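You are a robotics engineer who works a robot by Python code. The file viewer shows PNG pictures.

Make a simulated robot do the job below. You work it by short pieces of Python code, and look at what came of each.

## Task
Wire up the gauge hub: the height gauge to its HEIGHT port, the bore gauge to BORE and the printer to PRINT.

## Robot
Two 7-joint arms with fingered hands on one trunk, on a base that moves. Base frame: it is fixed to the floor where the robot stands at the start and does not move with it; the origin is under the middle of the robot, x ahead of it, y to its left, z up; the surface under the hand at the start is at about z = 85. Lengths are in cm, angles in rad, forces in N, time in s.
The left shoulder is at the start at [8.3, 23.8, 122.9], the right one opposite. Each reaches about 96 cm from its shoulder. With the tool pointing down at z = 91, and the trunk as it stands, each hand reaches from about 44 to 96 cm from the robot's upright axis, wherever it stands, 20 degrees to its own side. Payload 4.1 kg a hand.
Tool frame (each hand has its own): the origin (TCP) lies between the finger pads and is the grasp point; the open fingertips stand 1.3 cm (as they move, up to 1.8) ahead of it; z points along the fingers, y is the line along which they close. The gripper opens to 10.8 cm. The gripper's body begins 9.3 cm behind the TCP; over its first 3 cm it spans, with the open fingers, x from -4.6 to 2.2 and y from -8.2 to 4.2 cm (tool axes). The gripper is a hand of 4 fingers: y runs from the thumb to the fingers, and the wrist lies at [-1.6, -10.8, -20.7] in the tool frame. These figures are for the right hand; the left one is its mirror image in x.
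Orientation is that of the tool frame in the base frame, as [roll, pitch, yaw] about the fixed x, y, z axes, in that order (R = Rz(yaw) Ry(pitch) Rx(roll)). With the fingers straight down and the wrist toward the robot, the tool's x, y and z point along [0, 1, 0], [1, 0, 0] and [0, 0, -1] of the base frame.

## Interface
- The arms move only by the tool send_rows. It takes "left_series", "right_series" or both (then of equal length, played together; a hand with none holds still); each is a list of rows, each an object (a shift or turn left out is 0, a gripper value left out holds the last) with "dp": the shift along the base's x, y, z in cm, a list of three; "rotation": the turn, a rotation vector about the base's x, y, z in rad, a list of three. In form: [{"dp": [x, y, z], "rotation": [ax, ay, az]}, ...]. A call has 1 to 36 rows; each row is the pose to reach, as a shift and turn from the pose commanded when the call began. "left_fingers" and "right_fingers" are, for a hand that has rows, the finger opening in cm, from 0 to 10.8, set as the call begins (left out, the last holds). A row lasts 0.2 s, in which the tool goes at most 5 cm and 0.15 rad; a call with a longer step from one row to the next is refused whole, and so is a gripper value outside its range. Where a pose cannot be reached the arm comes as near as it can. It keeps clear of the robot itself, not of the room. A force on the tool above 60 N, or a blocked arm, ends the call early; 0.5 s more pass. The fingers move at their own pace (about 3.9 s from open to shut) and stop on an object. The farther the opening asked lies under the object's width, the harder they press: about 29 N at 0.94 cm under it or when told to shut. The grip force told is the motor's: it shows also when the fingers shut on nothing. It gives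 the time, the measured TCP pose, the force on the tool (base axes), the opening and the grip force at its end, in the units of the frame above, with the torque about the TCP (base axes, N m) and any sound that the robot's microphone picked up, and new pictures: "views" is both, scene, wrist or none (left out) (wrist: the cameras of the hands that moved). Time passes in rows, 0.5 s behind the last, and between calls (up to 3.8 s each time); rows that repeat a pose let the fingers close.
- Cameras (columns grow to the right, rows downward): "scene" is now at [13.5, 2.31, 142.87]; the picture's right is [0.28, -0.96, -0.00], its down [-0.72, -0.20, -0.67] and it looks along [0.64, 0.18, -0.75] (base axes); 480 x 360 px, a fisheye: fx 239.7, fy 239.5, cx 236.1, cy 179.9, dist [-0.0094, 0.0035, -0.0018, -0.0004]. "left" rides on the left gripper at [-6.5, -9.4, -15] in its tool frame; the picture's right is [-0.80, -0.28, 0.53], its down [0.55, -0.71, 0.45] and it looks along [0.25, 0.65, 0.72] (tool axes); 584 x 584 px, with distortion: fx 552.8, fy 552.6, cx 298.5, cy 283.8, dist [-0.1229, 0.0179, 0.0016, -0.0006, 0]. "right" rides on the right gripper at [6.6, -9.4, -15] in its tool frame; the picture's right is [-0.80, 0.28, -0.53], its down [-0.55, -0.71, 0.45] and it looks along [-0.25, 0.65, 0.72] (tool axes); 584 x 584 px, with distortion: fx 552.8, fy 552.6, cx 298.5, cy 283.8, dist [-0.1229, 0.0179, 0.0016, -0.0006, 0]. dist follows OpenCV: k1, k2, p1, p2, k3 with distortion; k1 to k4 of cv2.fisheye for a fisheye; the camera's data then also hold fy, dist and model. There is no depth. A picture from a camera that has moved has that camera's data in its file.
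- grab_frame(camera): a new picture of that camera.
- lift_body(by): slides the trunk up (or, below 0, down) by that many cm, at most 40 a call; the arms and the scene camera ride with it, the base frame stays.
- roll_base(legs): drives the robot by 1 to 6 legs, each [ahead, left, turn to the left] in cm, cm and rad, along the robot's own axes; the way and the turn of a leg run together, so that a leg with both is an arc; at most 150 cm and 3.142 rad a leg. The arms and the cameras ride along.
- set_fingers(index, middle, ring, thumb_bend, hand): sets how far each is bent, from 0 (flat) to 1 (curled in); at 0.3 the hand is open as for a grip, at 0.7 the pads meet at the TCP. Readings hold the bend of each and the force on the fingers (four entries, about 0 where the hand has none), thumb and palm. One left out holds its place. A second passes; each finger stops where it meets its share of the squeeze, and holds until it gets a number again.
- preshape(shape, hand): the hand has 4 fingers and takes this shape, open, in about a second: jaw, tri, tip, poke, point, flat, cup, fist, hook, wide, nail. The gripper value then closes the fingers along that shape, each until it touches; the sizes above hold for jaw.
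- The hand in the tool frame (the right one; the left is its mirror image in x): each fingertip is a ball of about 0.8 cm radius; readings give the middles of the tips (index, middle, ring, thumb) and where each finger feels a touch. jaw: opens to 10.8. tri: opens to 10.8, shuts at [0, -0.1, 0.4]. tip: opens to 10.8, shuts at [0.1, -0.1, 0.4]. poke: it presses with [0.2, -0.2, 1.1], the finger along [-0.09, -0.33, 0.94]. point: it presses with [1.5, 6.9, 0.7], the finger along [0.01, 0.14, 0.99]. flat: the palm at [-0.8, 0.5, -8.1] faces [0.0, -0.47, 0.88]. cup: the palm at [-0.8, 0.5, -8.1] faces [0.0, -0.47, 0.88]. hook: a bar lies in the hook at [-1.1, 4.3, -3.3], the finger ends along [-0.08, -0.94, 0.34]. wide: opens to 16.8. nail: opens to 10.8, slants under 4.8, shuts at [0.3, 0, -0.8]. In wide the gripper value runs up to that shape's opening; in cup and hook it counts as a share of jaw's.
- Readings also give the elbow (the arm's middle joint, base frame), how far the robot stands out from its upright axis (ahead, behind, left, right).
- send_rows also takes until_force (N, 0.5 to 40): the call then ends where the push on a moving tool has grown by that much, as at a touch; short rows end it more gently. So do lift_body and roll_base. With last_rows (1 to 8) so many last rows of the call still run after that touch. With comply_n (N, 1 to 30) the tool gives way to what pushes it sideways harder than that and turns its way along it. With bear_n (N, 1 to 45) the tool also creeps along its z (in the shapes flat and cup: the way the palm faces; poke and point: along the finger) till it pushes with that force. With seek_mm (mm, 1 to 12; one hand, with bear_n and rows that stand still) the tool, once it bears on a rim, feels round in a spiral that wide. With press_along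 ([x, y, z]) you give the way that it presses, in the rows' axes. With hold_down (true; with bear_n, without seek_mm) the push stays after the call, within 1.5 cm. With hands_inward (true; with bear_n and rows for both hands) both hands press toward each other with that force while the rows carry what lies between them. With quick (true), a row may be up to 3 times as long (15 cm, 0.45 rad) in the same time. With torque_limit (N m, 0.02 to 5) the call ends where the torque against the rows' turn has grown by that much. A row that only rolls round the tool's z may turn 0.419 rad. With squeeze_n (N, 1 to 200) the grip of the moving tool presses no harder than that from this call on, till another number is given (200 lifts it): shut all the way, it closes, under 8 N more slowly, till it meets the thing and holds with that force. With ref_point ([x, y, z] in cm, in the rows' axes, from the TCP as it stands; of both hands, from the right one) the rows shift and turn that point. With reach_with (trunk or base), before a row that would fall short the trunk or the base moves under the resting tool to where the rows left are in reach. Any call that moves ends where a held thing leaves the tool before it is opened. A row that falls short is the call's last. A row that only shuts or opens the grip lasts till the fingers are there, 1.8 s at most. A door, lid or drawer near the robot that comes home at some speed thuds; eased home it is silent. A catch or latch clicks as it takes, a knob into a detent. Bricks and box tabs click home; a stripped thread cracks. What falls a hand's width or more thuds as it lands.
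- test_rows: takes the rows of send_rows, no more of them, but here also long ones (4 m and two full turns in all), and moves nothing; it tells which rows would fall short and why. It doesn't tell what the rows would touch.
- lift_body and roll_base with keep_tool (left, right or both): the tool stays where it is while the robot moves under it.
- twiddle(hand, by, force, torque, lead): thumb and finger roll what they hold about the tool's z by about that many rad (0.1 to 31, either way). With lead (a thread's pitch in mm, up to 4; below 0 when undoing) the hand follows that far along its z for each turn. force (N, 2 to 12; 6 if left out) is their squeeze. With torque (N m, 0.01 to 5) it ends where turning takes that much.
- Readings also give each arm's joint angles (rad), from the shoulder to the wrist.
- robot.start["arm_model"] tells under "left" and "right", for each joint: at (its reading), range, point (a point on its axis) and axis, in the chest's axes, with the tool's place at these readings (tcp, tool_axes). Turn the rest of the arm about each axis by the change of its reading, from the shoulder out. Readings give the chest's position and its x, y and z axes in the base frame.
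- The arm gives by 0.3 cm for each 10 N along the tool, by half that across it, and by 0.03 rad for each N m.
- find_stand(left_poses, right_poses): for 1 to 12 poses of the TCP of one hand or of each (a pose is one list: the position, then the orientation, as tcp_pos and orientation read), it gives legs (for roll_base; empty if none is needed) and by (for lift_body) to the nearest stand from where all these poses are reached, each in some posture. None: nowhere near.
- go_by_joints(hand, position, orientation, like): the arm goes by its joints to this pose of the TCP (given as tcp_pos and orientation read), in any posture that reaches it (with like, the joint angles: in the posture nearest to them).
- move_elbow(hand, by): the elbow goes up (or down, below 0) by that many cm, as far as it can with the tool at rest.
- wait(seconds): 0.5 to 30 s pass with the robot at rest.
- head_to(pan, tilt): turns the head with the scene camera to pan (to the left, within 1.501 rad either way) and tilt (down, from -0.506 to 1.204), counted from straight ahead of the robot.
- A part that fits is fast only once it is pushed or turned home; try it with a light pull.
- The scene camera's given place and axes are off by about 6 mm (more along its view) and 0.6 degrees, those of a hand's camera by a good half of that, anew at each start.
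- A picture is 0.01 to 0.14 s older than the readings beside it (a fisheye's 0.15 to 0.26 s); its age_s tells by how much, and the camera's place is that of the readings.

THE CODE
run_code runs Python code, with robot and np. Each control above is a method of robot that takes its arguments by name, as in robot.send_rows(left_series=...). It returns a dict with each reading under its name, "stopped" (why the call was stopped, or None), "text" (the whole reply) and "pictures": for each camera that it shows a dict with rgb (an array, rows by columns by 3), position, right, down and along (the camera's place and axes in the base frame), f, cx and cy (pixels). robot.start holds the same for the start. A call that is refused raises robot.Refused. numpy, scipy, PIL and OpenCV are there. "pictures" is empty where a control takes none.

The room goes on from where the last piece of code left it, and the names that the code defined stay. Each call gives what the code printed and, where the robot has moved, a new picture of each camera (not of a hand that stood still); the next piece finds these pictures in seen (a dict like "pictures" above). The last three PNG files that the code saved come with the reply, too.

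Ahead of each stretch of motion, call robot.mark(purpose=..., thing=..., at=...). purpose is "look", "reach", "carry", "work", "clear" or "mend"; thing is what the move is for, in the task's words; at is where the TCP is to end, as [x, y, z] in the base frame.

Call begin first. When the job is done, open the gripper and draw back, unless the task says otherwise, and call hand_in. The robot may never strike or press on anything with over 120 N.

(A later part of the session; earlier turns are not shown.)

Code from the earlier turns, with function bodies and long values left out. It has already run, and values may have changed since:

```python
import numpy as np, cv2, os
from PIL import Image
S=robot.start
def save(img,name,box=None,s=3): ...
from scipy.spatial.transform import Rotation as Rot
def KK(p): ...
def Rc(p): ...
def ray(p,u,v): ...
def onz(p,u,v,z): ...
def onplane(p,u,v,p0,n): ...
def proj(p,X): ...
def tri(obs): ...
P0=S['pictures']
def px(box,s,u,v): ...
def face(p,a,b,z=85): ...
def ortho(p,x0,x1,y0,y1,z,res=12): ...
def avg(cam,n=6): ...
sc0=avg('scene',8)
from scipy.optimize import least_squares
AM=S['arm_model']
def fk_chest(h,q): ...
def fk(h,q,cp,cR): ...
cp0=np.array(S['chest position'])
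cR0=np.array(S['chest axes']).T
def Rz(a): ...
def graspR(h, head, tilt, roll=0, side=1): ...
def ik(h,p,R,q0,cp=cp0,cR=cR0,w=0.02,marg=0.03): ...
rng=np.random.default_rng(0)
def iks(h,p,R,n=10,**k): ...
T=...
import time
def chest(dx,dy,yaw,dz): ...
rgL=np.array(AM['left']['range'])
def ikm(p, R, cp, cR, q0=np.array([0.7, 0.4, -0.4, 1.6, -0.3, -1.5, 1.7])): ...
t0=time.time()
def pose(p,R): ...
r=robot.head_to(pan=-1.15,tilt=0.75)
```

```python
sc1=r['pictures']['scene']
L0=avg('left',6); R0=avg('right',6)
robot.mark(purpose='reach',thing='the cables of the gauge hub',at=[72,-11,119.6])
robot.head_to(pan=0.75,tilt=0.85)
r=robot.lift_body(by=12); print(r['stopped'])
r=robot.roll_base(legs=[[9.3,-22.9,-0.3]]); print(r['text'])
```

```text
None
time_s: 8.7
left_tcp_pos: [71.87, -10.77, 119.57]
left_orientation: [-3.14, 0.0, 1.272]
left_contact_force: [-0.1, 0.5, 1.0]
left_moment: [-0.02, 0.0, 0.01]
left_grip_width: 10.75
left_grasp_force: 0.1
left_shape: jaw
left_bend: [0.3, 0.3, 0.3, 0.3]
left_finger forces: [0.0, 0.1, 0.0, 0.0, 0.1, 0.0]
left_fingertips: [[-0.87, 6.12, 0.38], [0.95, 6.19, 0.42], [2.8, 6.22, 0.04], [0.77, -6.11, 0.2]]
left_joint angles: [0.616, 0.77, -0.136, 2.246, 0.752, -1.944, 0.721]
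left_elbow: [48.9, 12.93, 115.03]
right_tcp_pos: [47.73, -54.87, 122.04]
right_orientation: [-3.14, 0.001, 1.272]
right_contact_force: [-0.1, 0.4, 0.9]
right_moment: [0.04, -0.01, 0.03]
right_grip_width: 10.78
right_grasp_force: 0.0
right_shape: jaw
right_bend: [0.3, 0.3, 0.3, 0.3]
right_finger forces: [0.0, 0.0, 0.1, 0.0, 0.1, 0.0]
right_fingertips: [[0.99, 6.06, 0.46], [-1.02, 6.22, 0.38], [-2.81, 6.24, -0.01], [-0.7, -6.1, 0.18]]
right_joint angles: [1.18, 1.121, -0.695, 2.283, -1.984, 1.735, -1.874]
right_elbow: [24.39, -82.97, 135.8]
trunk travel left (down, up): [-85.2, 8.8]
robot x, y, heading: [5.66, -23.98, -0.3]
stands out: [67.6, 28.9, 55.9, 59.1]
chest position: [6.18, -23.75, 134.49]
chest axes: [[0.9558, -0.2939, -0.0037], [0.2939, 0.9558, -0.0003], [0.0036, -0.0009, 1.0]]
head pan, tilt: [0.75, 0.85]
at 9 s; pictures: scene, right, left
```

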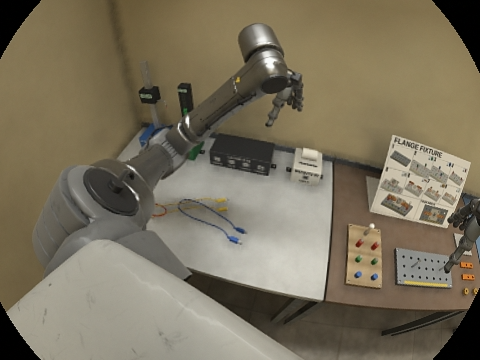

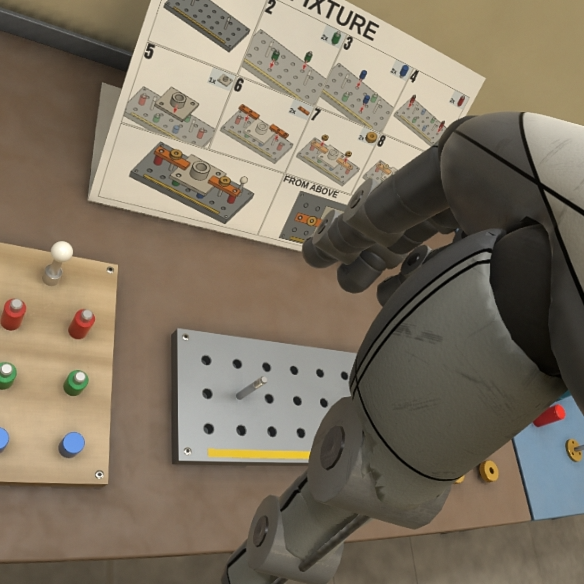

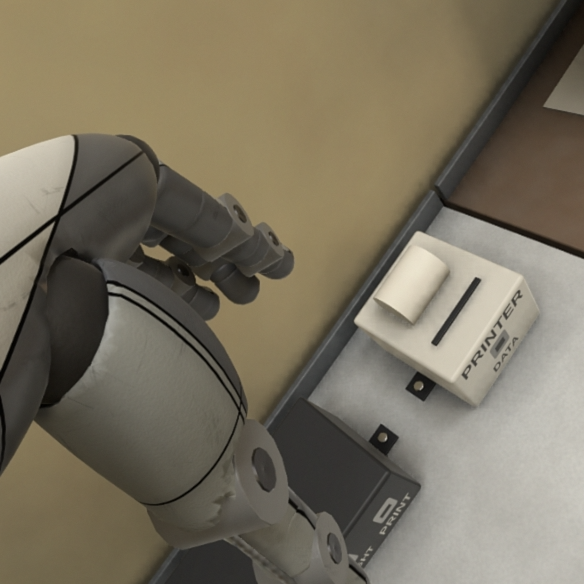

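```python
L1=avg('left',6); sc2=avg('scene',6)
print('PRINT',tri([(R0,*px((0,0),5,738,554)),(L1,385.5,510.5)]))
print('printer',tri([(R0,*px((220,70),6,510,778)),(L1,500.5,344)]))
print('printer corner',tri([(R0,*px((220,70),6,137,750)),(L1,476,406)]))
print('hub corner',tri([(R0,*px((0,0),5,825,760)),(L1,421,486)]))
robot.mark(purpose='reach',thing="the height gauge's cable (yellow plug)",at=[59.2,2.5,86])
r=robot.preshape(shape='tip',hand='left'); last=r
print(r['text'])
```

```text
PRINT (array([78.82, -3.47, 89.85]), [0.19370343481543392, 0.19370343481543975])
printer (array([ 81.72, -20.34,  89.79]), [0.19032614154954292, 0.1903261415495443])
printer corner (array([ 81.09, -15.13,  85.97]), [0.27795009915622665, 0.27795009915623126])
hub corner (array([79.56, -6.53, 86.11]), [0.24093921682862218, 0.24093921682862496])
time_s: 9.6
left_tcp_pos: [71.88, -10.72, 119.56]
left_orientation: [-3.14, 0.0, 1.272]
left_contact_force: [-0.1, -0.3, 0.3]
left_moment: [0.01, -0.01, -0.01]
left_grip_width: 10.4
left_grasp_force: 0.0
left_shape: tip
left_bend: [0.31, 0.9, 0.94, 0.31]
left_finger forces: [0.0, 0.0, 0.0, 0.1, 0.0, 0.0]
left_fingertips: [[-0.06, 6.06, 0.4], [1.01, -0.39, -4.54], [2.66, -0.84, -5.69], [0.77, -6.11, 0.2]]
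left_joint angles: [0.616, 0.77, -0.136, 2.246, 0.752, -1.944, 0.721]
left_elbow: [48.86, 13.02, 114.83]
right_tcp_pos: [47.75, -54.83, 122.04]
right_orientation: [-3.14, 0.003, 1.272]
right_contact_force: [-0.3, 0.2, 0.3]
right_moment: [0.0, -0.02, 0.01]
right_grip_width: 10.78
right_grasp_force: 0.0
right_shape: jaw
right_bend: [0.3, 0.3, 0.3, 0.3]
right_finger forces: [0.0, 0.0, 0.0, 0.1, 0.0, 0.0]
right_fingertips: [[0.99, 6.06, 0.46], [-1.02, 6.22, 0.38], [-2.81, 6.24, -0.01], [-0.7, -6.1, 0.18]]
right_joint angles: [1.18, 1.119, -0.695, 2.283, -1.984, 1.735, -1.874]
right_elbow: [24.48, -82.96, 135.74]
trunk travel left (down, up): [-85.2, 8.8]
robot x, y, heading: [5.66, -23.96, -0.3]
stands out: [66.4, 28.9, 55.9, 59.1]
chest position: [6.18, -23.73, 134.49]
chest axes: [[0.9559, -0.2938, -0.0037], [0.2938, 0.9559, -0.0002], [0.0036, -0.0009, 1.0]]
head pan, tilt: [0.75, 0.85]
at 10 s; pictures: scene, left
```

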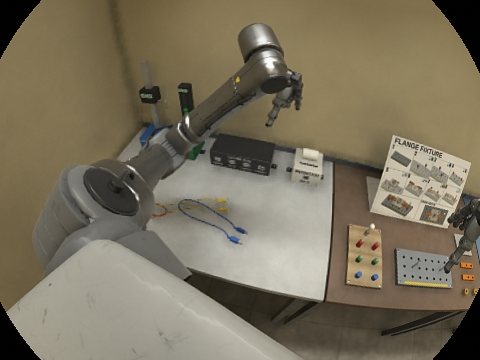

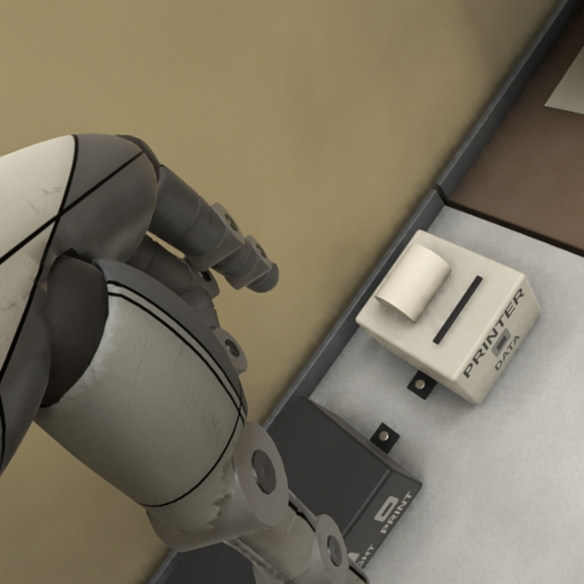

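```python
from scipy.interpolate import CubicSpline, PchipInterpolator
def cur(r=None):
    r=r or last
    return np.array(r['left_tcp_pos'],float), Rot.from_euler('xyz',r['left_orientation']).as_matrix()
def mkrows(way,vmax=3.5,wmax=0.12,nmin=3,start=None):
    p0,R0_=start or cur()
    W=np.array([np.zeros(6)]+[np.r_[np.array(p,float)-p0,Rot.from_matrix(R@R0_.T).as_rotvec()] for p,R in way])
    d=np.diff(W,axis=0); L=np.maximum(np.maximum(np.linalg.norm(d[:,:3],axis=1)/vmax,np.linalg.norm(d[:,3:],axis=1)/wmax),1e-3)
    s=np.r_[0,np.cumsum(L)]; f=PchipInterpolator(s,W)
    n=max(nmin,int(np.ceil(s[-1]*1.3))+1)
    while True:
        v=np.minimum(1,np.minimum(np.arange(1,n+1),np.arange(n,0,-1))/max(2,min(5,n/3.))); u=np.cumsum(v)/v.sum()
        X=f(u*s[-1]); D=np.diff(np.vstack([np.zeros(6),X]),axis=0)
        if np.linalg.norm(D[:,:3],axis=1).max()<4.8 and np.linalg.norm(D[:,3:],axis=1).max()<0.145: break
        n+=1
    return [dict(dp=[float(a) for a in x[:3]],rotation=[float(a) for a in x[3:]]) for x in X]
def show(r):
    print('t',r['time_s'],'stopped:',r['stopped'])
    for k in ('left_tcp_pos','left_orientation','left_contact_force','left_moment','left_grip_width','left_grasp_force','left_finger forces','left_fingertips','left_joint angles','left_elbow'): print(' ',k[5:],r.get(k),end=';')
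    print()
    for l in r['text'].split('\n'):
        if l.split(':')[0] not in S: print('  +',l)
def send(rows,**k):
    global last
    last=robot.send_rows(left_series=rows,**k); show(last); return last
def go(way,fingers=None,vmax=3.5,wmax=0.12,nmin=3,test=True,start=None,**k):
    rows=mkrows(way,vmax,wmax,nmin,start)
    if fingers is not None: k['left_fingers']=fingers
    print(len(rows),'rows')
    return send(rows,**k)
Rg=graspR('left',-52,35); pg=np.array([58.6,2.4,86.7])
pre=pg-9*Rg[:,2]
rows=mkrows([(pre,Rg)])
t=robot.test_rows(left_series=rows); print(len(rows),t['text']); print({k:v for k,v in t.items() if k!='text'})
```

```text
14 every row is in reach
left fingertips at the last pose, as now bent (base frame): [[60.1, 9.9, 93.9], [52.8, 8.9, 97.4], [51.2, 10.3, 97.4], [50.1, 3.0, 93.6]]
{'stopped': None, 'every row is in reach': '', 'left fingertips at the last pose, as now bent (base frame)': [[60.1, 9.9, 93.9], [52.8, 8.9, 97.4], [51.2, 10.3, 97.4], [50.1, 3.0, 93.6]], 'pictures': {}}
at 10 s; pictures: scene
```

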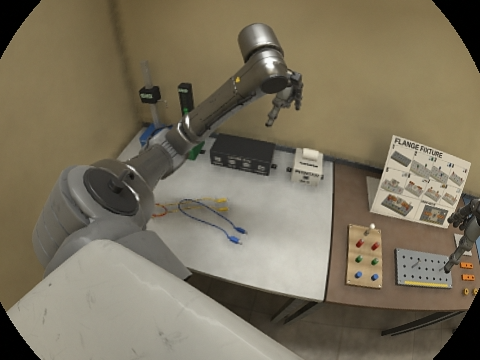

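```python
robot.mark(purpose='reach',thing="the height gauge's cable (yellow plug for the hub)",at=pg.tolist())
r=go([(pre,Rg)],fingers=2.8,vmax=3.0,wmax=0.1)
L2=avg('left',4)
save(L2['rgb'],'a.png',None,2)
```

```text
17 rows
t 14.0 stopped: None
  tcp_pos [55.31, 6.48, 94.26];  orientation [3.14, 0.607, 2.231];  contact_force [0.0, 0.3, -1.0];  moment [0.01, -0.02, -0.02];  grip_width 2.94;  grasp_force 0.0;  finger forces [0.1, 0.0, 0.0, 0.0, 0.0, 0.1];  fingertips [[-0.02, 2.12, 0.41], [0.94, -0.42, -5.09], [2.69, -0.76, -5.96], [0.06, -2.32, 0.31]];  joint angles [-0.531, 0.325, 0.113, 2.374, 0.103, -1.042, 1.229];  elbow [5.61, 13.41, 102.28];
  + left joints allow a turn about the tool's z of: [5.934, -1.047]
at 14 s; pictures: scene, left, a.png
```

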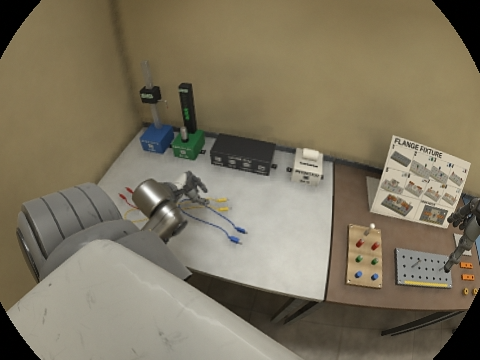

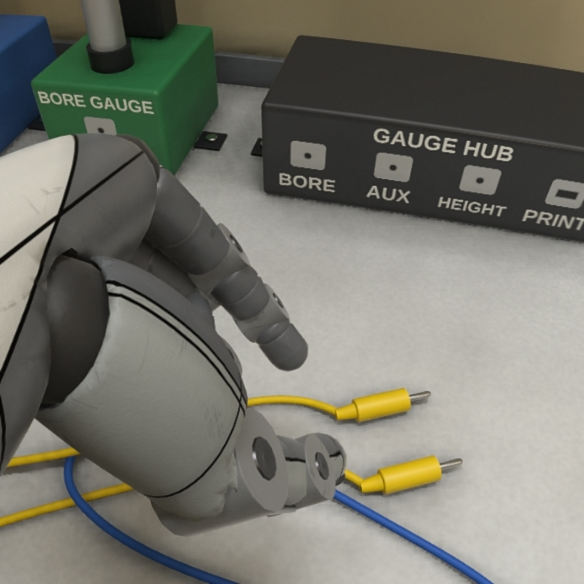

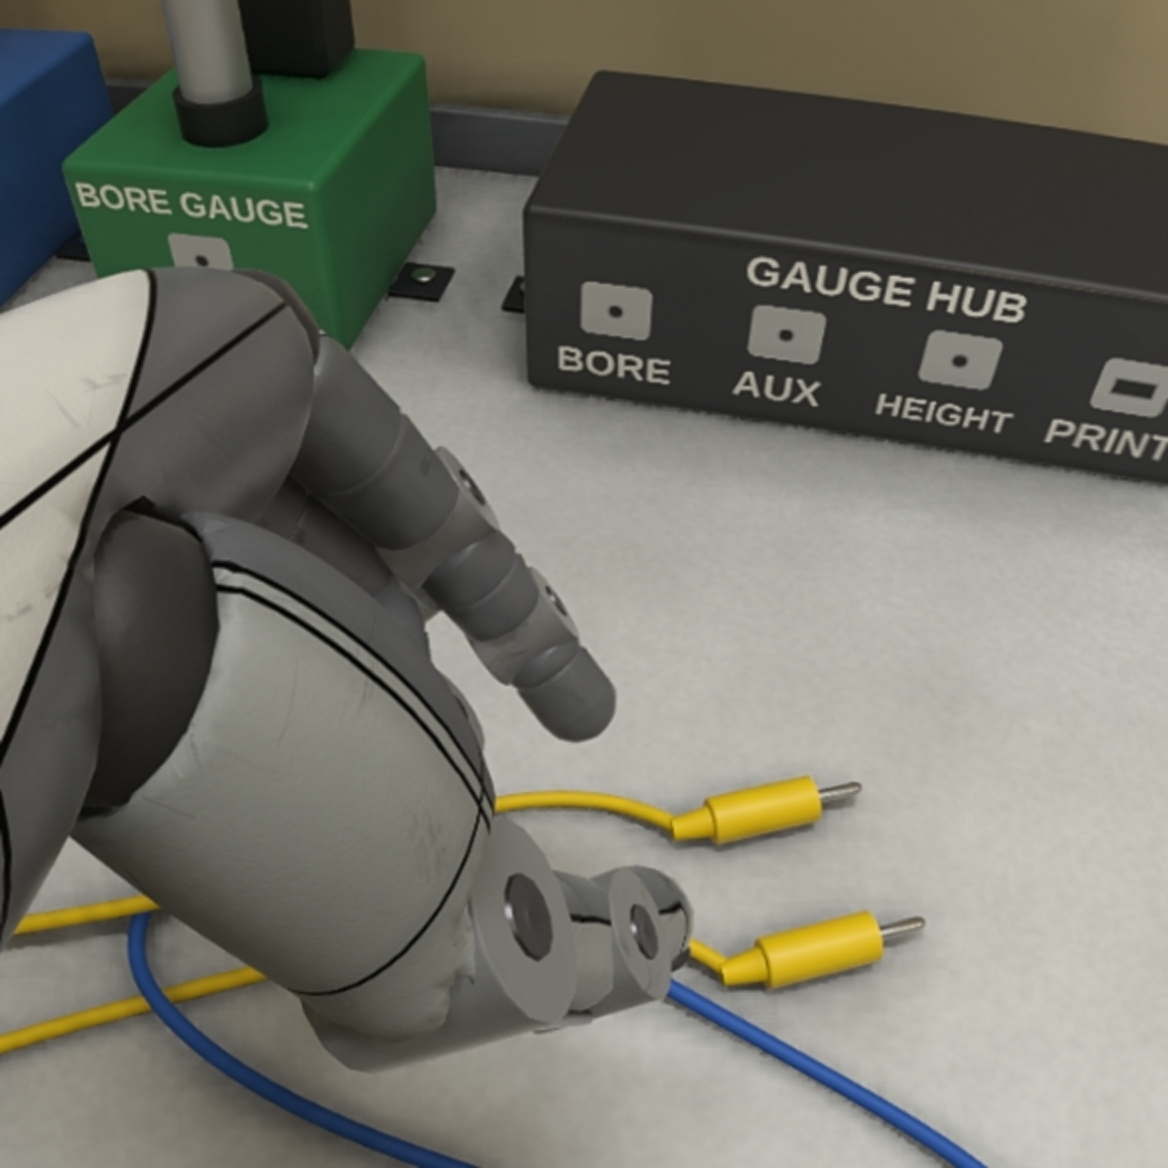

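```python
def blob(p,u,v,rad=5,dark=True):
    g=cv2.cvtColor(p['rgb'],cv2.COLOR_RGB2GRAY).astype(np.float32); s=8
    for it in range(3):
        xs=u+np.arange(-rad*s,rad*s+1)/s; ys=v+np.arange(-rad*s,rad*s+1)/s
        X,Y=np.meshgrid(xs,ys); w=cv2.remap(g,X.astype(np.float32),Y.astype(np.float32),cv2.INTER_CUBIC)
        if not dark: w=-w
        m=(X-u)**2+(Y-v)**2<=rad**2
        lo=w[(X-u)**2+(Y-v)**2<=(rad*.6)**2].min(); hi=np.percentile(w[m],75)
        k=((w<(lo+hi)/2)&m).astype(np.uint8); n,lab=cv2.connectedComponents(k)
        w2=np.where((X-u)**2+(Y-v)**2<=(rad*.6)**2,w,1e9); i=np.unravel_index(w2.argmin(),w.shape); k=lab==lab[i]
        u,v=X[k].mean(),Y[k].mean()
    return float(u),float(v)
def zoom(p,u,v,h=30,s=10,marks=(),grid=True):
    u0=int(round(u))-h; v0=int(round(v))-h
    xs=u0+(np.arange(2*h*s)+.5)/s-.5; ys=v0+(np.arange(2*h*s)+.5)/s-.5
    X,Y=np.meshgrid(xs,ys); im=cv2.remap(p['rgb'],X.astype(np.float32),Y.astype(np.float32),cv2.INTER_CUBIC)
    st=10 if s>=5 else 20
    if grid:
        for a in range((u0//st+1)*st,u0+2*h,st):
            c=int((a-u0+.5)*s); cv2.line(im,(c,0),(c,8),(255,0,255),1); cv2.putText(im,str(a),(c-12,20),0,.4,(255,0,255),1)
        for a in range((v0//st+1)*st,v0+2*h,st):
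            c=int((a-v0+.5)*s); cv2.line(im,(0,c),(8,c),(255,0,255),1); cv2.putText(im,str(a),(10,c+4),0,.4,(255,0,255),1)
    for a,b in marks: cv2.circle(im,(int((a-u0+.5)*s),int((b-v0+.5)*s)),1,(255,0,0),-1)
    return im
def sheet(ims,name,cols=3):
    while len(ims)%cols: ims=ims+[np.zeros_like(ims[0])]
    Image.fromarray(np.vstack([np.hstack(ims[i:i+cols]) for i in range(0,len(ims),cols)])).save(name)
PICS=dict(L0=(L0,'left'),L1=(L1,'left'),L2=(L2,'left'),R0=(R0,'right'),sc0=(sc0,'scene'),sc2=(sc2,'scene'))
OBS=[]
def ob(pic,name,u,v,rad=None,sig=.5):
    if rad: u,v=blob(PICS[pic][0],u,v,rad)
    OBS[:]=[o for o in OBS if (o[0],o[1])!=(pic,name)]
    OBS.append((pic,name,u,v,sig)); return zoom(PICS[pic][0],u,v,20,8,[(u,v)])
ims=[ob('L0','BORE',568.6,150.9,4),ob('L0','bg',409.6,290.6,4),ob('L2','BORE',307.5,155.5,7),ob('L2','bg',100.5,130,4),ob('L2','AUX',392.7,167.3,7),ob('L2','HEIGHT',479.7,180,7),ob('L2','PRINT',568,194),
 ob('R0','AUX',27.4,44.2,5),ob('R0','HEIGHT',88.2,77.4,5),ob('R0','PRINT',147.2,110.4),ob('L1','PRINT',385.5,510.5),ob('L1','pr',500.5,344),ob('R0','pr',304.6,199.2),
 ob('L0','hubBL',544.6,207.6,None,1.5),ob('L2','hubBL',264.5,193,None,1.5),ob('L1','hubBR',421,486,None,1.5)]
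ob('R0','hubBR',164.6,151.6,None,1.5);ob('R0','prBL',242.4,194.6,None,1.5);ob('L1','prBL',476,406,None,1.5)
sheet(ims,'a.png',4)
tips=np.array(last['left_fingertips']); p,R=cur()
def ball(pic,c,rad,n=40):
    d=c-pic['position']; d/=np.linalg.norm(d); a=np.cross(d,[0,0,1.]); a/=np.linalg.norm(a); b=np.cross(d,a); t=np.linspace(0,2*np.pi,n)
    return list(proj(pic,c+rad*(np.outer(np.cos(t),a)+np.outer(np.sin(t),b))))
mk=ball(L2,p+R@tips[0],.8)+ball(L2,p+R@tips[3],.8)
Image.fromarray(zoom(L2,365,420,110,5,mk)).save('b.png')
```

```text
at 14 s; pictures: a.png, b.png
```

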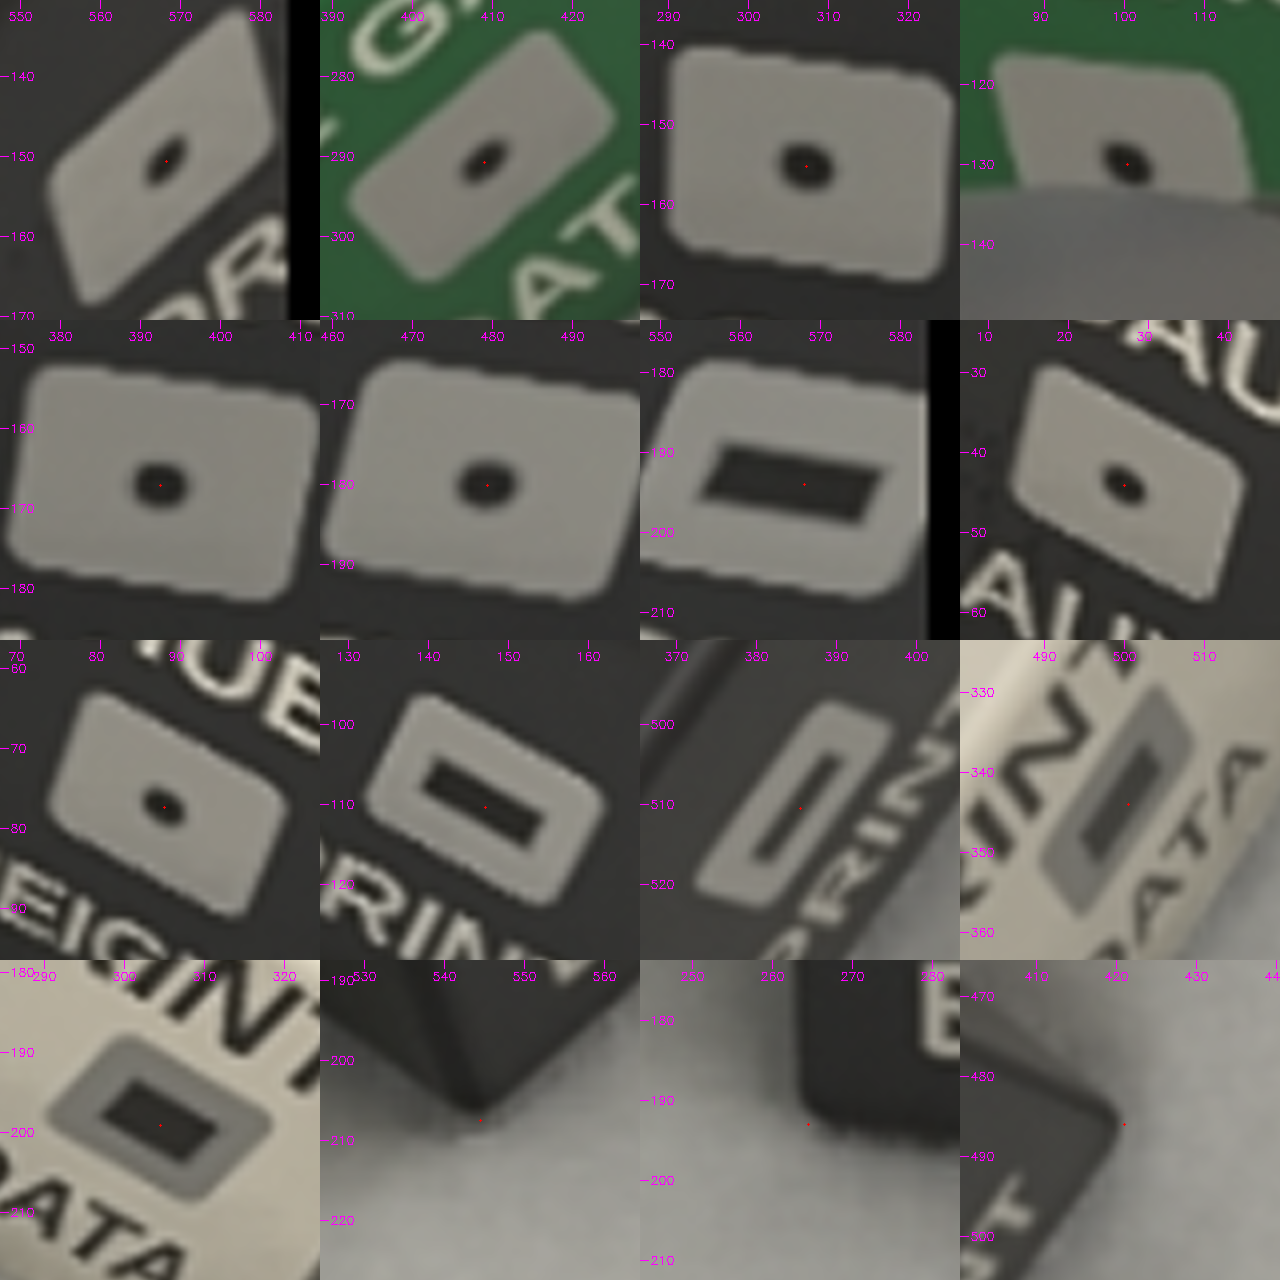

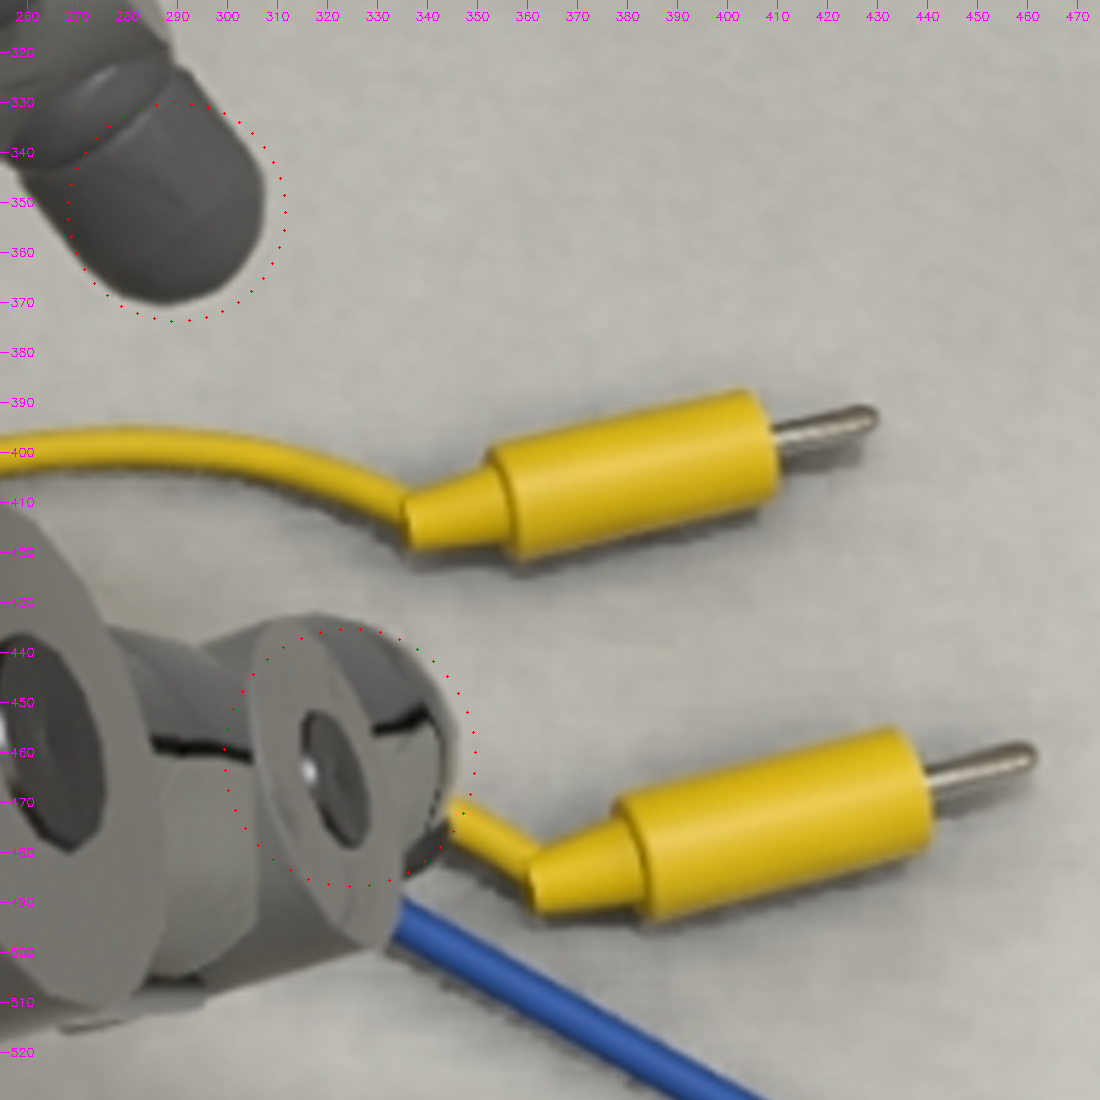

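```python
ob('L2','PRINT',566.6,193.8); ob('L1','PRINT',385,510.6); ob('L1','pr',499.7,344.3); ob('R0','PRINT',146.8,109.9); ob('R0','pr',304.3,198.6)
ob('L0','hubBL',544.2,206.6,None,1.2); ob('L2','hubBL',265,191.8,None,1.2); ob('L1','hubBR',420.5,485.5,None,1.2)
TOOLOBS=[]
def toolob(pic,X,uv,sig=1.0): TOOLOBS.append(((np.array(X)-pic['position'])@Rc(pic),np.array(uv,float),sig))
a=p+R@tips[0]; b=p+R@tips[3]; print(proj(L2,a),proj(L2,b))
toolob(L2,a,proj(L2,a)[0]+[-3.0,-2.6]); toolob(L2,b,proj(L2,b)[0]+[-2.8,-1.5],1.5)
def adj(p,d):
    q=dict(p); M=Rc(p); U,_,Vt=np.linalg.svd(M); M=U@Vt
    q['position']=np.array(p['position'])+M@d[:3]; M=M@Rot.from_rotvec(d[3:]).as_matrix(); q['right'],q['down'],q['along']=M.T; return q
IDC=dict(L2,position=np.zeros(3),right=np.array([1.,0,0]),down=np.array([0,1.,0]),along=np.array([0,0,1.]))
def bundle(verbose=True):
    global CAL,PT,PERR
    names=sorted({o[1] for o in OBS if sum(q[1]==o[1] for q in OBS)>1}); cams=['left','right','scene']; pics=sorted({o[0] for o in OBS})
    X0=np.array([tri([(PICS[o[0]][0],o[2],o[3]) for o in OBS if o[1]==n])[0] for n in names])
    def un(x): return dict(zip(cams,x[:18].reshape(3,6))),dict(zip(pics,x[18:18+6*len(pics)].reshape(-1,6))),dict(zip(names,x[18+6*len(pics):].reshape(-1,3)))
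    def f(x,pr=False):
        C,E,X=un(x); res=[]
        Q={k:adj(PICS[k][0],C[PICS[k][1]]+E[k]) for k in pics}
        for k,n,u,v,s in OBS:
            if n in X:
                e=proj(Q[k],X[n])[0]-[u,v]; res+=list(e/s)
                if pr and np.abs(e).max()>1.5*s: print('  resid',k,n,e)
        q=adj(IDC,C['left'])
        for c,uv,s in TOOLOBS:
            e=proj(q,c)[0]-uv; res+=list(e/s)
            if pr and np.abs(e).max()>1.5*s: print('  tool',e)
        for c in cams: k=1.7 if c=='scene' else 1; res+=list(C[c][:3]/(.22*k))+list(C[c][3:]/(.004*k))
        for k in pics: res+=list(E[k][:3]/(.1 if k in('L0','R0','sc0') else .04))+list(E[k][3:]/.0015)
        return np.array(res)
    r=least_squares(f,np.r_[np.zeros(18+6*len(pics)),X0.ravel()],x_scale='jac'); CAL,PERR,PT=un(r.x); f(r.x,verbose)
    sd=un(np.sqrt(np.diag(np.linalg.inv(r.jac.T@r.jac))))
    if verbose:
        print('cost',r.cost,'left cal',CAL['left'][:3],CAL['left'][3:]*1000,'sd',sd[0]['left'][:3])
        for n in names: print(n,PT[n],sd[2][n])
def C(p,c='left'): return adj(p,CAL[c])
bundle()
q=C(L2)
for z in (86.0,86.3,86.6):
    a=onz(q,461.5,460.5,z); f_=onz(q,436,467.3,z); b=onz(q,380.5,481.3,z); e=onz(q,361,486,z)
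    print(z,a,f_,b,e,'len',np.linalg.norm(a-f_),np.linalg.norm(f_-b),'head',np.degrees(np.arctan2(*(a-e)[1::-1])),'dia',26/552.8*np.linalg.norm((f_+b)/2-q['position'])*0.93)
```

```text
[[289.91 351.86]] [[324.48 460.84]]
cost 3.065005880437273 left cal [0.03 0.11 0.02] [ 2.13  3.32 -3.8 ] sd [0.07 0.08 0.16]
AUX [77.1   8.07 89.16] [0.33 0.12 0.25]
BORE [76.01 13.78 89.22] [0.22 0.12 0.23]
HEIGHT [78.    2.34 89.23] [0.28 0.1  0.23]
PRINT [78.91 -3.38 89.3 ] [0.21 0.09 0.2 ]
bg [73.35 28.84 89.25] [0.19 0.16 0.24]
hubBL [75.74 16.89 85.38] [0.26 0.14 0.3 ]
hubBR [79.75 -6.49 85.42] [0.32 0.14 0.45]
pr [ 81.89 -20.37  89.26] [0.25 0.11 0.3 ]
prBL [ 81.23 -15.19  85.35] [0.37 0.14 0.5 ]
86.0 [59.63 -0.45 86.  ] [58.85  0.63 86.  ] [57.24  2.91 86.  ] [56.69  3.69 86.  ] len 1.338724345490324 2.791926043952643 head -54.58481513655792 dia 1.1943536258198568
86.3 [59.46 -0.41 86.3 ] [58.69  0.67 86.3 ] [57.1   2.91 86.3 ] [56.56  3.68 86.3 ] len 1.3222695756300076 2.7576094195668803 head -54.58481513655792 dia 1.179673371359031
86.6 [59.3  -0.36 86.6 ] [58.53  0.7  86.6 ] [56.96  2.92 86.6 ] [56.42  3.67 86.6 ] len 1.3058148057696959 2.723292795181118 head -54.58481513655792 dia 1.1649931168982055
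at 14 s; pictures: none, as the robot has not moved
```

```python
PIN=np.array([0.0,-0.1,0.36]); ZT=85.3
def plugpose(q,tipuv,rearuv,z,back):
    a=onz(q,*tipuv,z); e=onz(q,*rearuv,z); d=(a-e)/np.linalg.norm(a-e); hd=np.degrees(np.arctan2(d[1],d[0]))
    print('tip',a,'rear',e,'len',np.linalg.norm(a-e),'head',hd); return a-back*d,hd
c,hd=plugpose(q,(461.5,460.5),(361,486),ZT+.6,2.95)
Rg=graspR('left',hd,35); pg=np.r_[c[:2],ZT+.8]-Rg@PIN
robot.mark(purpose='reach',thing="the height gauge's cable (yellow plug for the hub)",at=pg.tolist())
r=go([(pg+[0,0,3.2]-0.8*Rz(np.radians(hd))[:,0],Rg),(pg+[0,0,0.9],Rg)],fingers=2.4,vmax=1.8)
L3=avg('left',4); p,R=cur(); tips=np.array(last['left_fingertips']); q3=C(L3)
d=Rz(np.radians(hd))[:,0]
mk=ball(q3,p+R@tips[0],.8)+ball(q3,p+R@tips[3],.8)+list(proj(q3,[c+2.95*d,c+1.6*d,c,c-1.2*d]))
Image.fromarray(zoom(L3,320,410,100,5,mk)).save('b.png')
```

```text
tip [59.69 -0.47 85.9 ] rear [56.73  3.69 85.9 ] len 5.0991043609927695 head -54.58481513655792
8 rows
t 16.1 stopped: None
  tcp_pos [57.82, 2.05, 87.16];  orientation [-3.139, 0.612, 2.196];  contact_force [0.4, 0.3, 0.2];  moment [-0.02, -0.07, 0.03];  grip_width 2.6;  grasp_force 0.1;  finger forces [0.0, 0.0, 0.0, 0.0, 0.1, 0.0];  fingertips [[0.03, 1.93, 0.37], [0.94, -0.42, -5.09], [2.69, -0.76, -5.96], [0.11, -2.06, 0.29]];  joint angles [-0.452, 0.229, 0.017, 2.161, -0.005, -0.892, 1.196];  elbow [7.32, 9.27, 99.79];
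  + left joints allow a turn about the tool's z of: [5.76, -1.396]
at 16 s; pictures: scene, left, b.png
```

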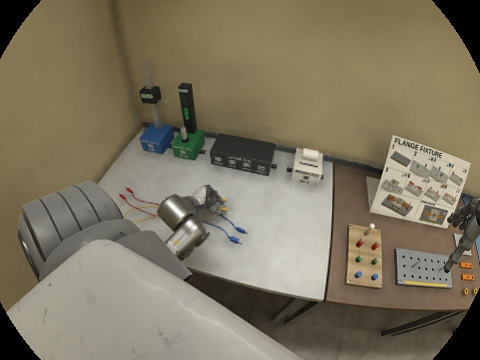

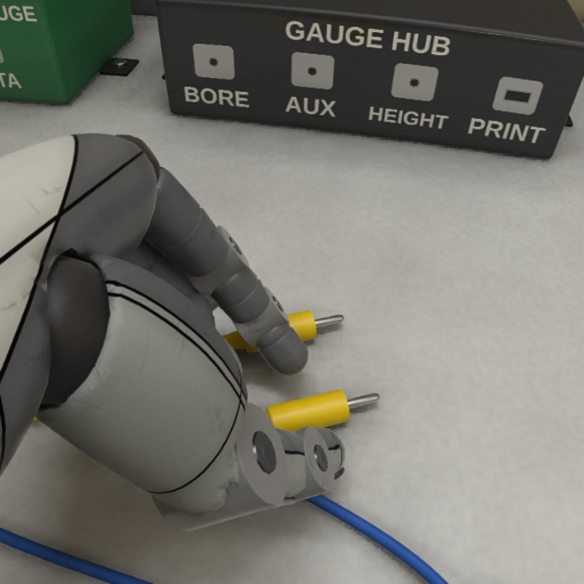

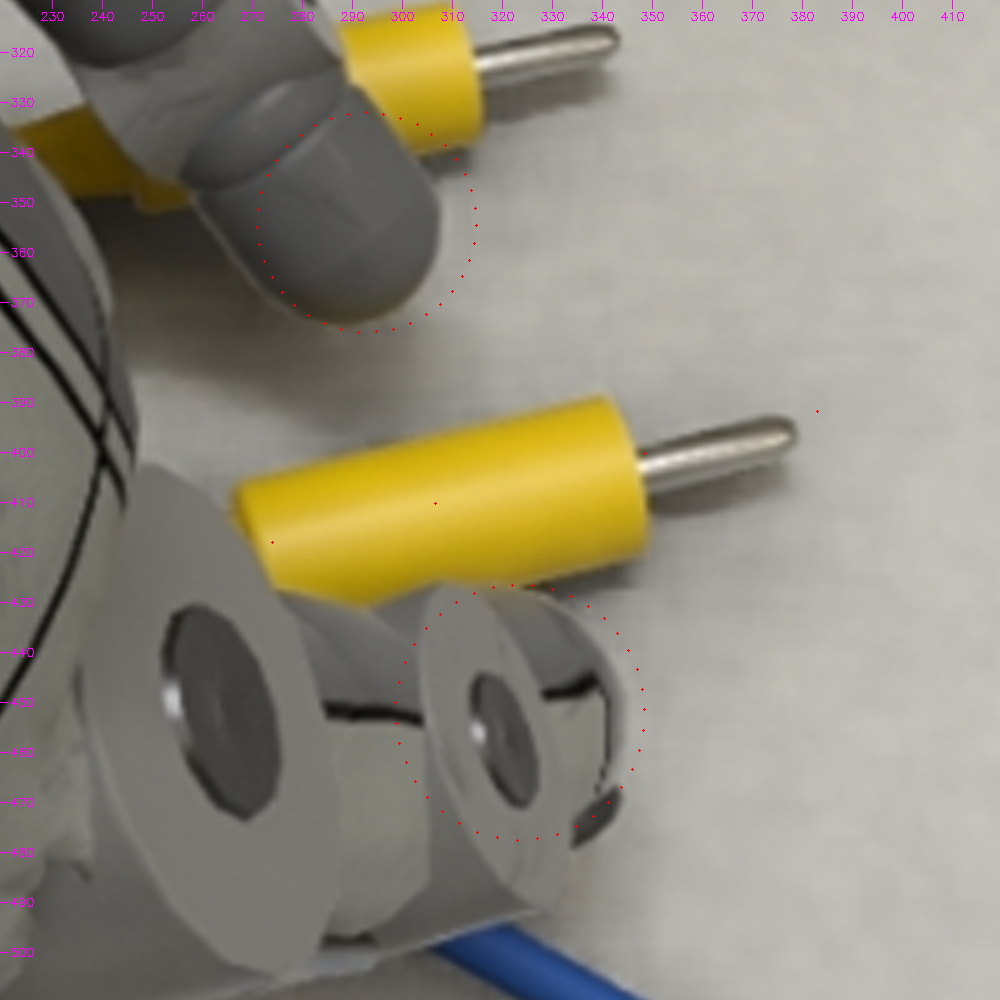

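```python
def camtool(pic,r):
    p,R=cur(r); return R.T@(pic['position']-p), R.T@Rc(pic)
np.set_printoptions(precision=3)
print(camtool(L3,last)); print(camtool(seen['left'],last)[0]); print(camtool(P0['left'],S)); print(camtool(L0,S)[0])
g=robot.grab_frame(camera='left'); print(g.keys(), g['pictures']['left']['position'],L3['position'],seen['left']['position'])
PICS['L3']=(L3,'left')
ims=[ob('L3','BORE',213.5,61.5,7),ob('L3','AUX',312,71.5,7),ob('L3','HEIGHT',414.5,82.5,7),ob('L3','PRINT',517.5,96.5,17),ob('L3','y2',378.5,395.7),ob('L2','y2',461.7,460.5),ob('L3','y1',343.3,317.4),ob('L2','y1',430,392.7)]
sheet(ims,'a.png',4)
bundle()
```

```text
(array([ -6.576,  -9.363, -15.262]), array([[-0.798,  0.547,  0.251],
       [-0.28 , -0.707,  0.65 ],
       [ 0.533,  0.448,  0.717]]))
[ -6.576  -9.363 -15.262]
(array([ -6.467,  -9.404, -15.129]), array([[-0.799,  0.548,  0.248],
       [-0.282, -0.706,  0.65 ],
       [ 0.531,  0.449,  0.719]]))
[ -6.487  -9.364 -15.149]
dict_keys(['stopped', 'text', 'taken', 'pictures']) [ 48.27  -0.65 103.45] [ 48.27  -0.65 103.45] [ 48.27  -0.65 103.45]
cost 8.82213268213795 left cal [0.039 0.085 0.055] [ 0.607  3.436 -1.987] sd [0.065 0.077 0.152]
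AUX [76.977  8.122 89.074] [0.221 0.101 0.186]
BORE [75.946 13.843 89.1  ] [0.166 0.108 0.18 ]
HEIGHT [77.933  2.391 89.095] [0.213 0.082 0.182]
PRINT [78.923 -3.335 89.098] [0.187 0.076 0.175]
bg [73.293 28.899 89.172] [0.165 0.144 0.207]
hubBL [75.677 16.954 85.271] [0.23  0.134 0.264]
hubBR [79.766 -6.442 85.195] [0.304 0.131 0.439]
pr [ 81.883 -20.38   89.082] [0.232 0.091 0.284]
prBL [ 81.23  -15.176  85.148] [0.352 0.131 0.488]
y1 [62.952  1.911 85.627] [0.202 0.064 0.273]
y2 [59.677 -0.392 85.757] [0.201 0.057 0.323]
at 16 s; pictures: a.png
```

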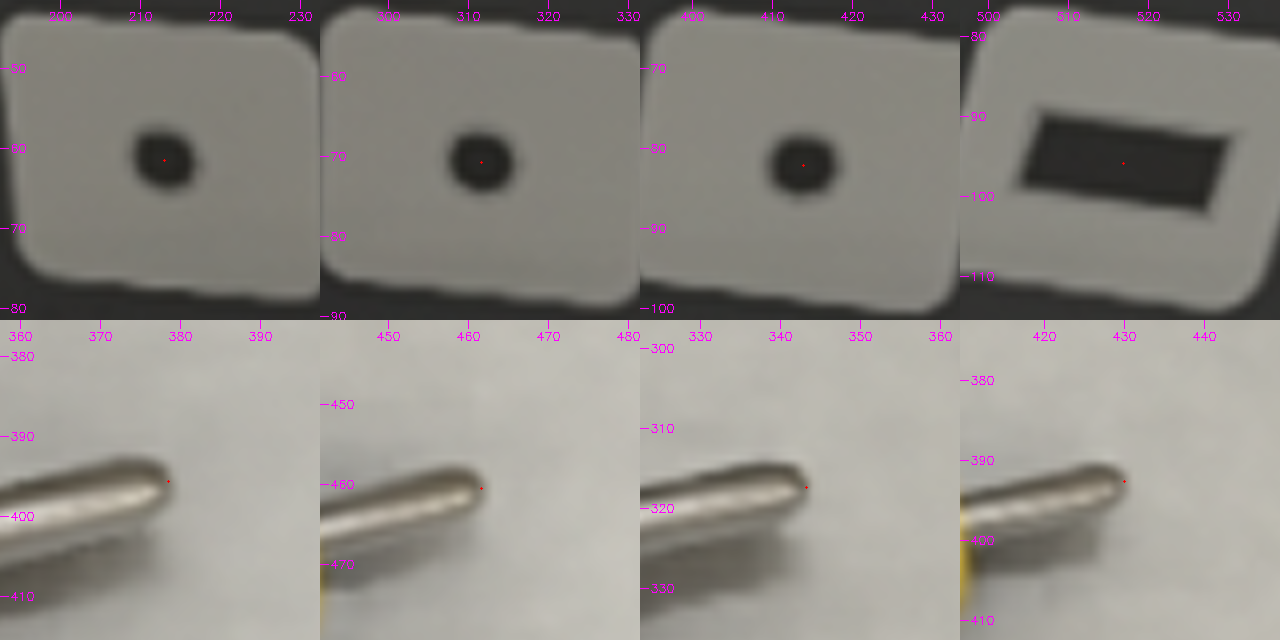

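```python
np.set_printoptions(precision=2)
q3=C(L3); c,hd2=plugpose(q3,(378.5,395.7),(270,421.5),85.7,2.95)
p,R=cur(); dxy=(c-(p+R@PIN))*[1,1,0]; print(dxy)
zs=[.25,.5,.65,.75,.85,.95,1.05,1.15,1.25,1.35,1.45,1.55]
rows=[dict(dp=(dxy*min(1,(i+1)/2)+[0,0,-z]).tolist()) for i,z in enumerate(zs)]
r=send(rows,until_force=2.5)
```

```text
tip [59.59 -0.35 85.7 ] rear [57.22  3.04 85.7 ] len 4.134945642999808 head -54.912051762386646
[ 0.04  0.25 -0.  ]
t 18.1 stopped: stopped in row 8 (left hand): the force on the tool changed by as much as was asked; the commanded pose now lies on the row's line, as far along as the tool got
  tcp_pos [57.83, 2.27, 86.37];  orientation [-3.136, 0.611, 2.202];  contact_force [0.3, 0.5, -0.4];  moment [0.04, 0.0, 0.03];  grip_width 2.61;  grasp_force 0.1;  finger forces [0.0, 0.0, 0.1, 0.1, 0.0, 0.0];  fingertips [[0.03, 1.93, 0.37], [0.94, -0.42, -5.09], [2.69, -0.76, -5.96], [0.11, -2.06, 0.29]];  joint angles [-0.452, 0.225, 0.021, 2.138, -0.003, -0.869, 1.19];  elbow [7.48, 8.86, 99.9];
  + left joints allow a turn about the tool's z of: [5.76, -1.396]
  + stopped in row 8 (left hand): the force on the tool changed by as much as was asked; the commanded pose now lies on the row's line, as far along as the tool got
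at 18 s; pictures: scene, left
```

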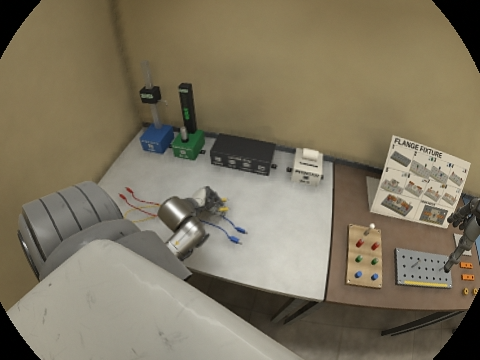

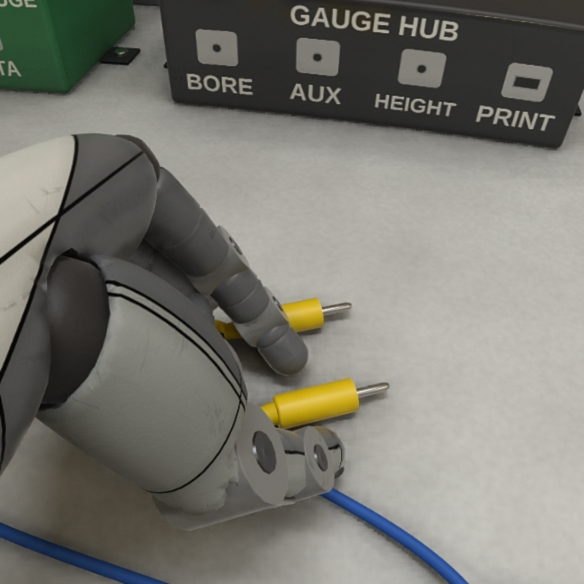

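```python
r=send([dict(dp=[0,0,-0.12])]*5,left_fingers=0,squeeze_n=20)
L4=avg('left',3); Image.fromarray(zoom(L4,320,410,100,5)).save('b.png')
```

```text
t 19.6 stopped: None
  tcp_pos [57.76, 2.33, 86.27];  orientation [-3.135, 0.612, 2.194];  contact_force [-0.2, 0.2, 1.6];  moment [0.02, 0.01, 0.0];  grip_width 0.81;  grasp_force 18.0;  finger forces [5.4, 0.1, 0.0, 0.0, 5.7, 0.0];  fingertips [[-0.18, 1.09, 0.43], [0.97, -0.31, -5.24], [2.68, -0.71, -5.95], [-0.04, -1.01, 0.26]];  joint angles [-0.452, 0.232, 0.019, 2.136, 0.005, -0.866, 1.187];  elbow [7.65, 9.23, 99.89];
  + left_mean force: [-0.22, -0.33, 1.06]
  + left_touch: [[-0.03, 0.53, 0.58], -, -, [0.12, -0.51, 0.55]]
  + right_mean force: [0.18, 0.1, -0.02]
  + left joints allow a turn about the tool's z of: [5.76, -1.396]
at 20 s; pictures: scene, left, b.png
```

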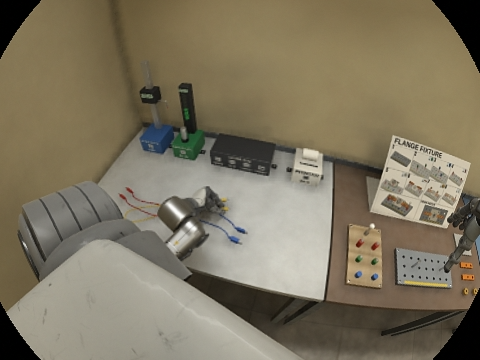

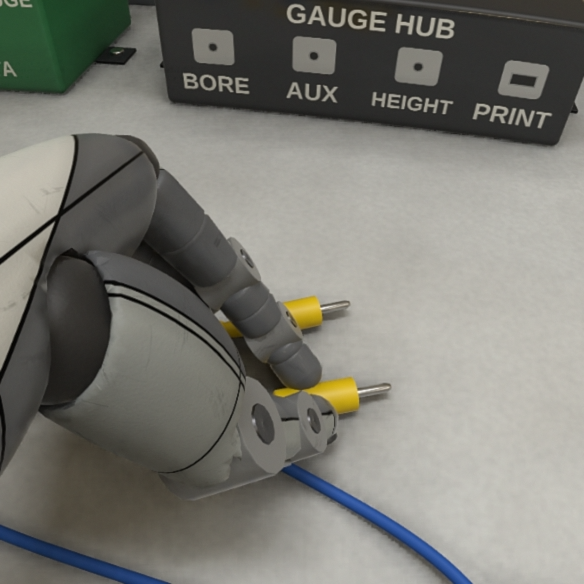

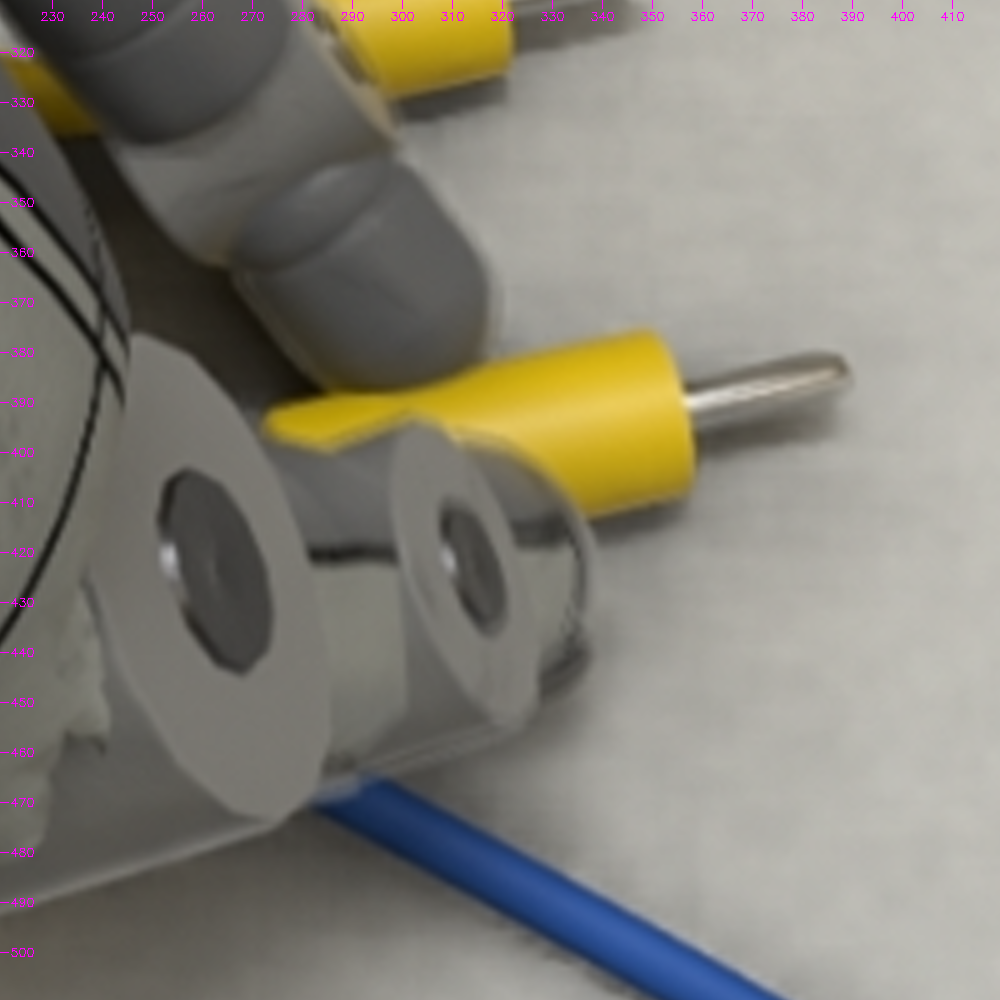

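```python
L4=avg('left',3); r4=last
YAW=9.8; N=Rz(np.radians(YAW))[:,0]; TL=Rz(np.radians(YAW))[:,1]; UP=np.array([0,0,1.]); F=np.stack([N,TL,UP],1)
p,R=cur(); tipT=R.T@(onz(C(L4),390,383.5,85.75)-p); print('tip in tool',tipT)
Ri=graspR('left',YAW,35); goal=PT['HEIGHT']-3*N-Ri@tipT
robot.mark(purpose='carry',thing="the height gauge's cable to the HEIGHT port",at=(goal+4.3*N).tolist())
r=go([(p+[0.3,0,1.6],R),(goal,Ri)],fingers=0,squeeze_n=200,vmax=1.8,wmax=0.1)
L5=avg('left',4); sheet([zoom(L4,340,390,70,4),zoom(L5,340,390,70,4)],'b.png',2)
```

```text
tip in tool [-2.66  0.08  2.5 ]
18 rows
t 22.0 stopped: stopped in row 4 (left hand): the held thing left the tool; the commanded pose is now the measured one
  tcp_pos [58.39, 2.24, 88.05];  orientation [-3.135, 0.612, 2.194];  contact_force [-0.2, 0.1, 0.1];  moment [0.0, 0.01, -0.01];  grip_width 0.54;  grasp_force 0.0;  finger forces [0.0, 0.0, 0.1, 0.1, 0.1, 0.1];  fingertips [[-0.29, 0.64, 0.32], [0.93, -0.36, -5.53], [2.77, -0.7, -6.41], [-0.11, -0.55, 0.2]];  joint angles [-0.436, 0.246, 0.024, 2.175, 0.016, -0.92, 1.194];  elbow [8.46, 9.57, 99.91];
  + left joints allow a turn about the tool's z of: [5.76, -1.396]
  + stopped in row 4 (left hand): the held thing left the tool; the commanded pose is now the measured one
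at 22 s; pictures: scene, left, b.png
```

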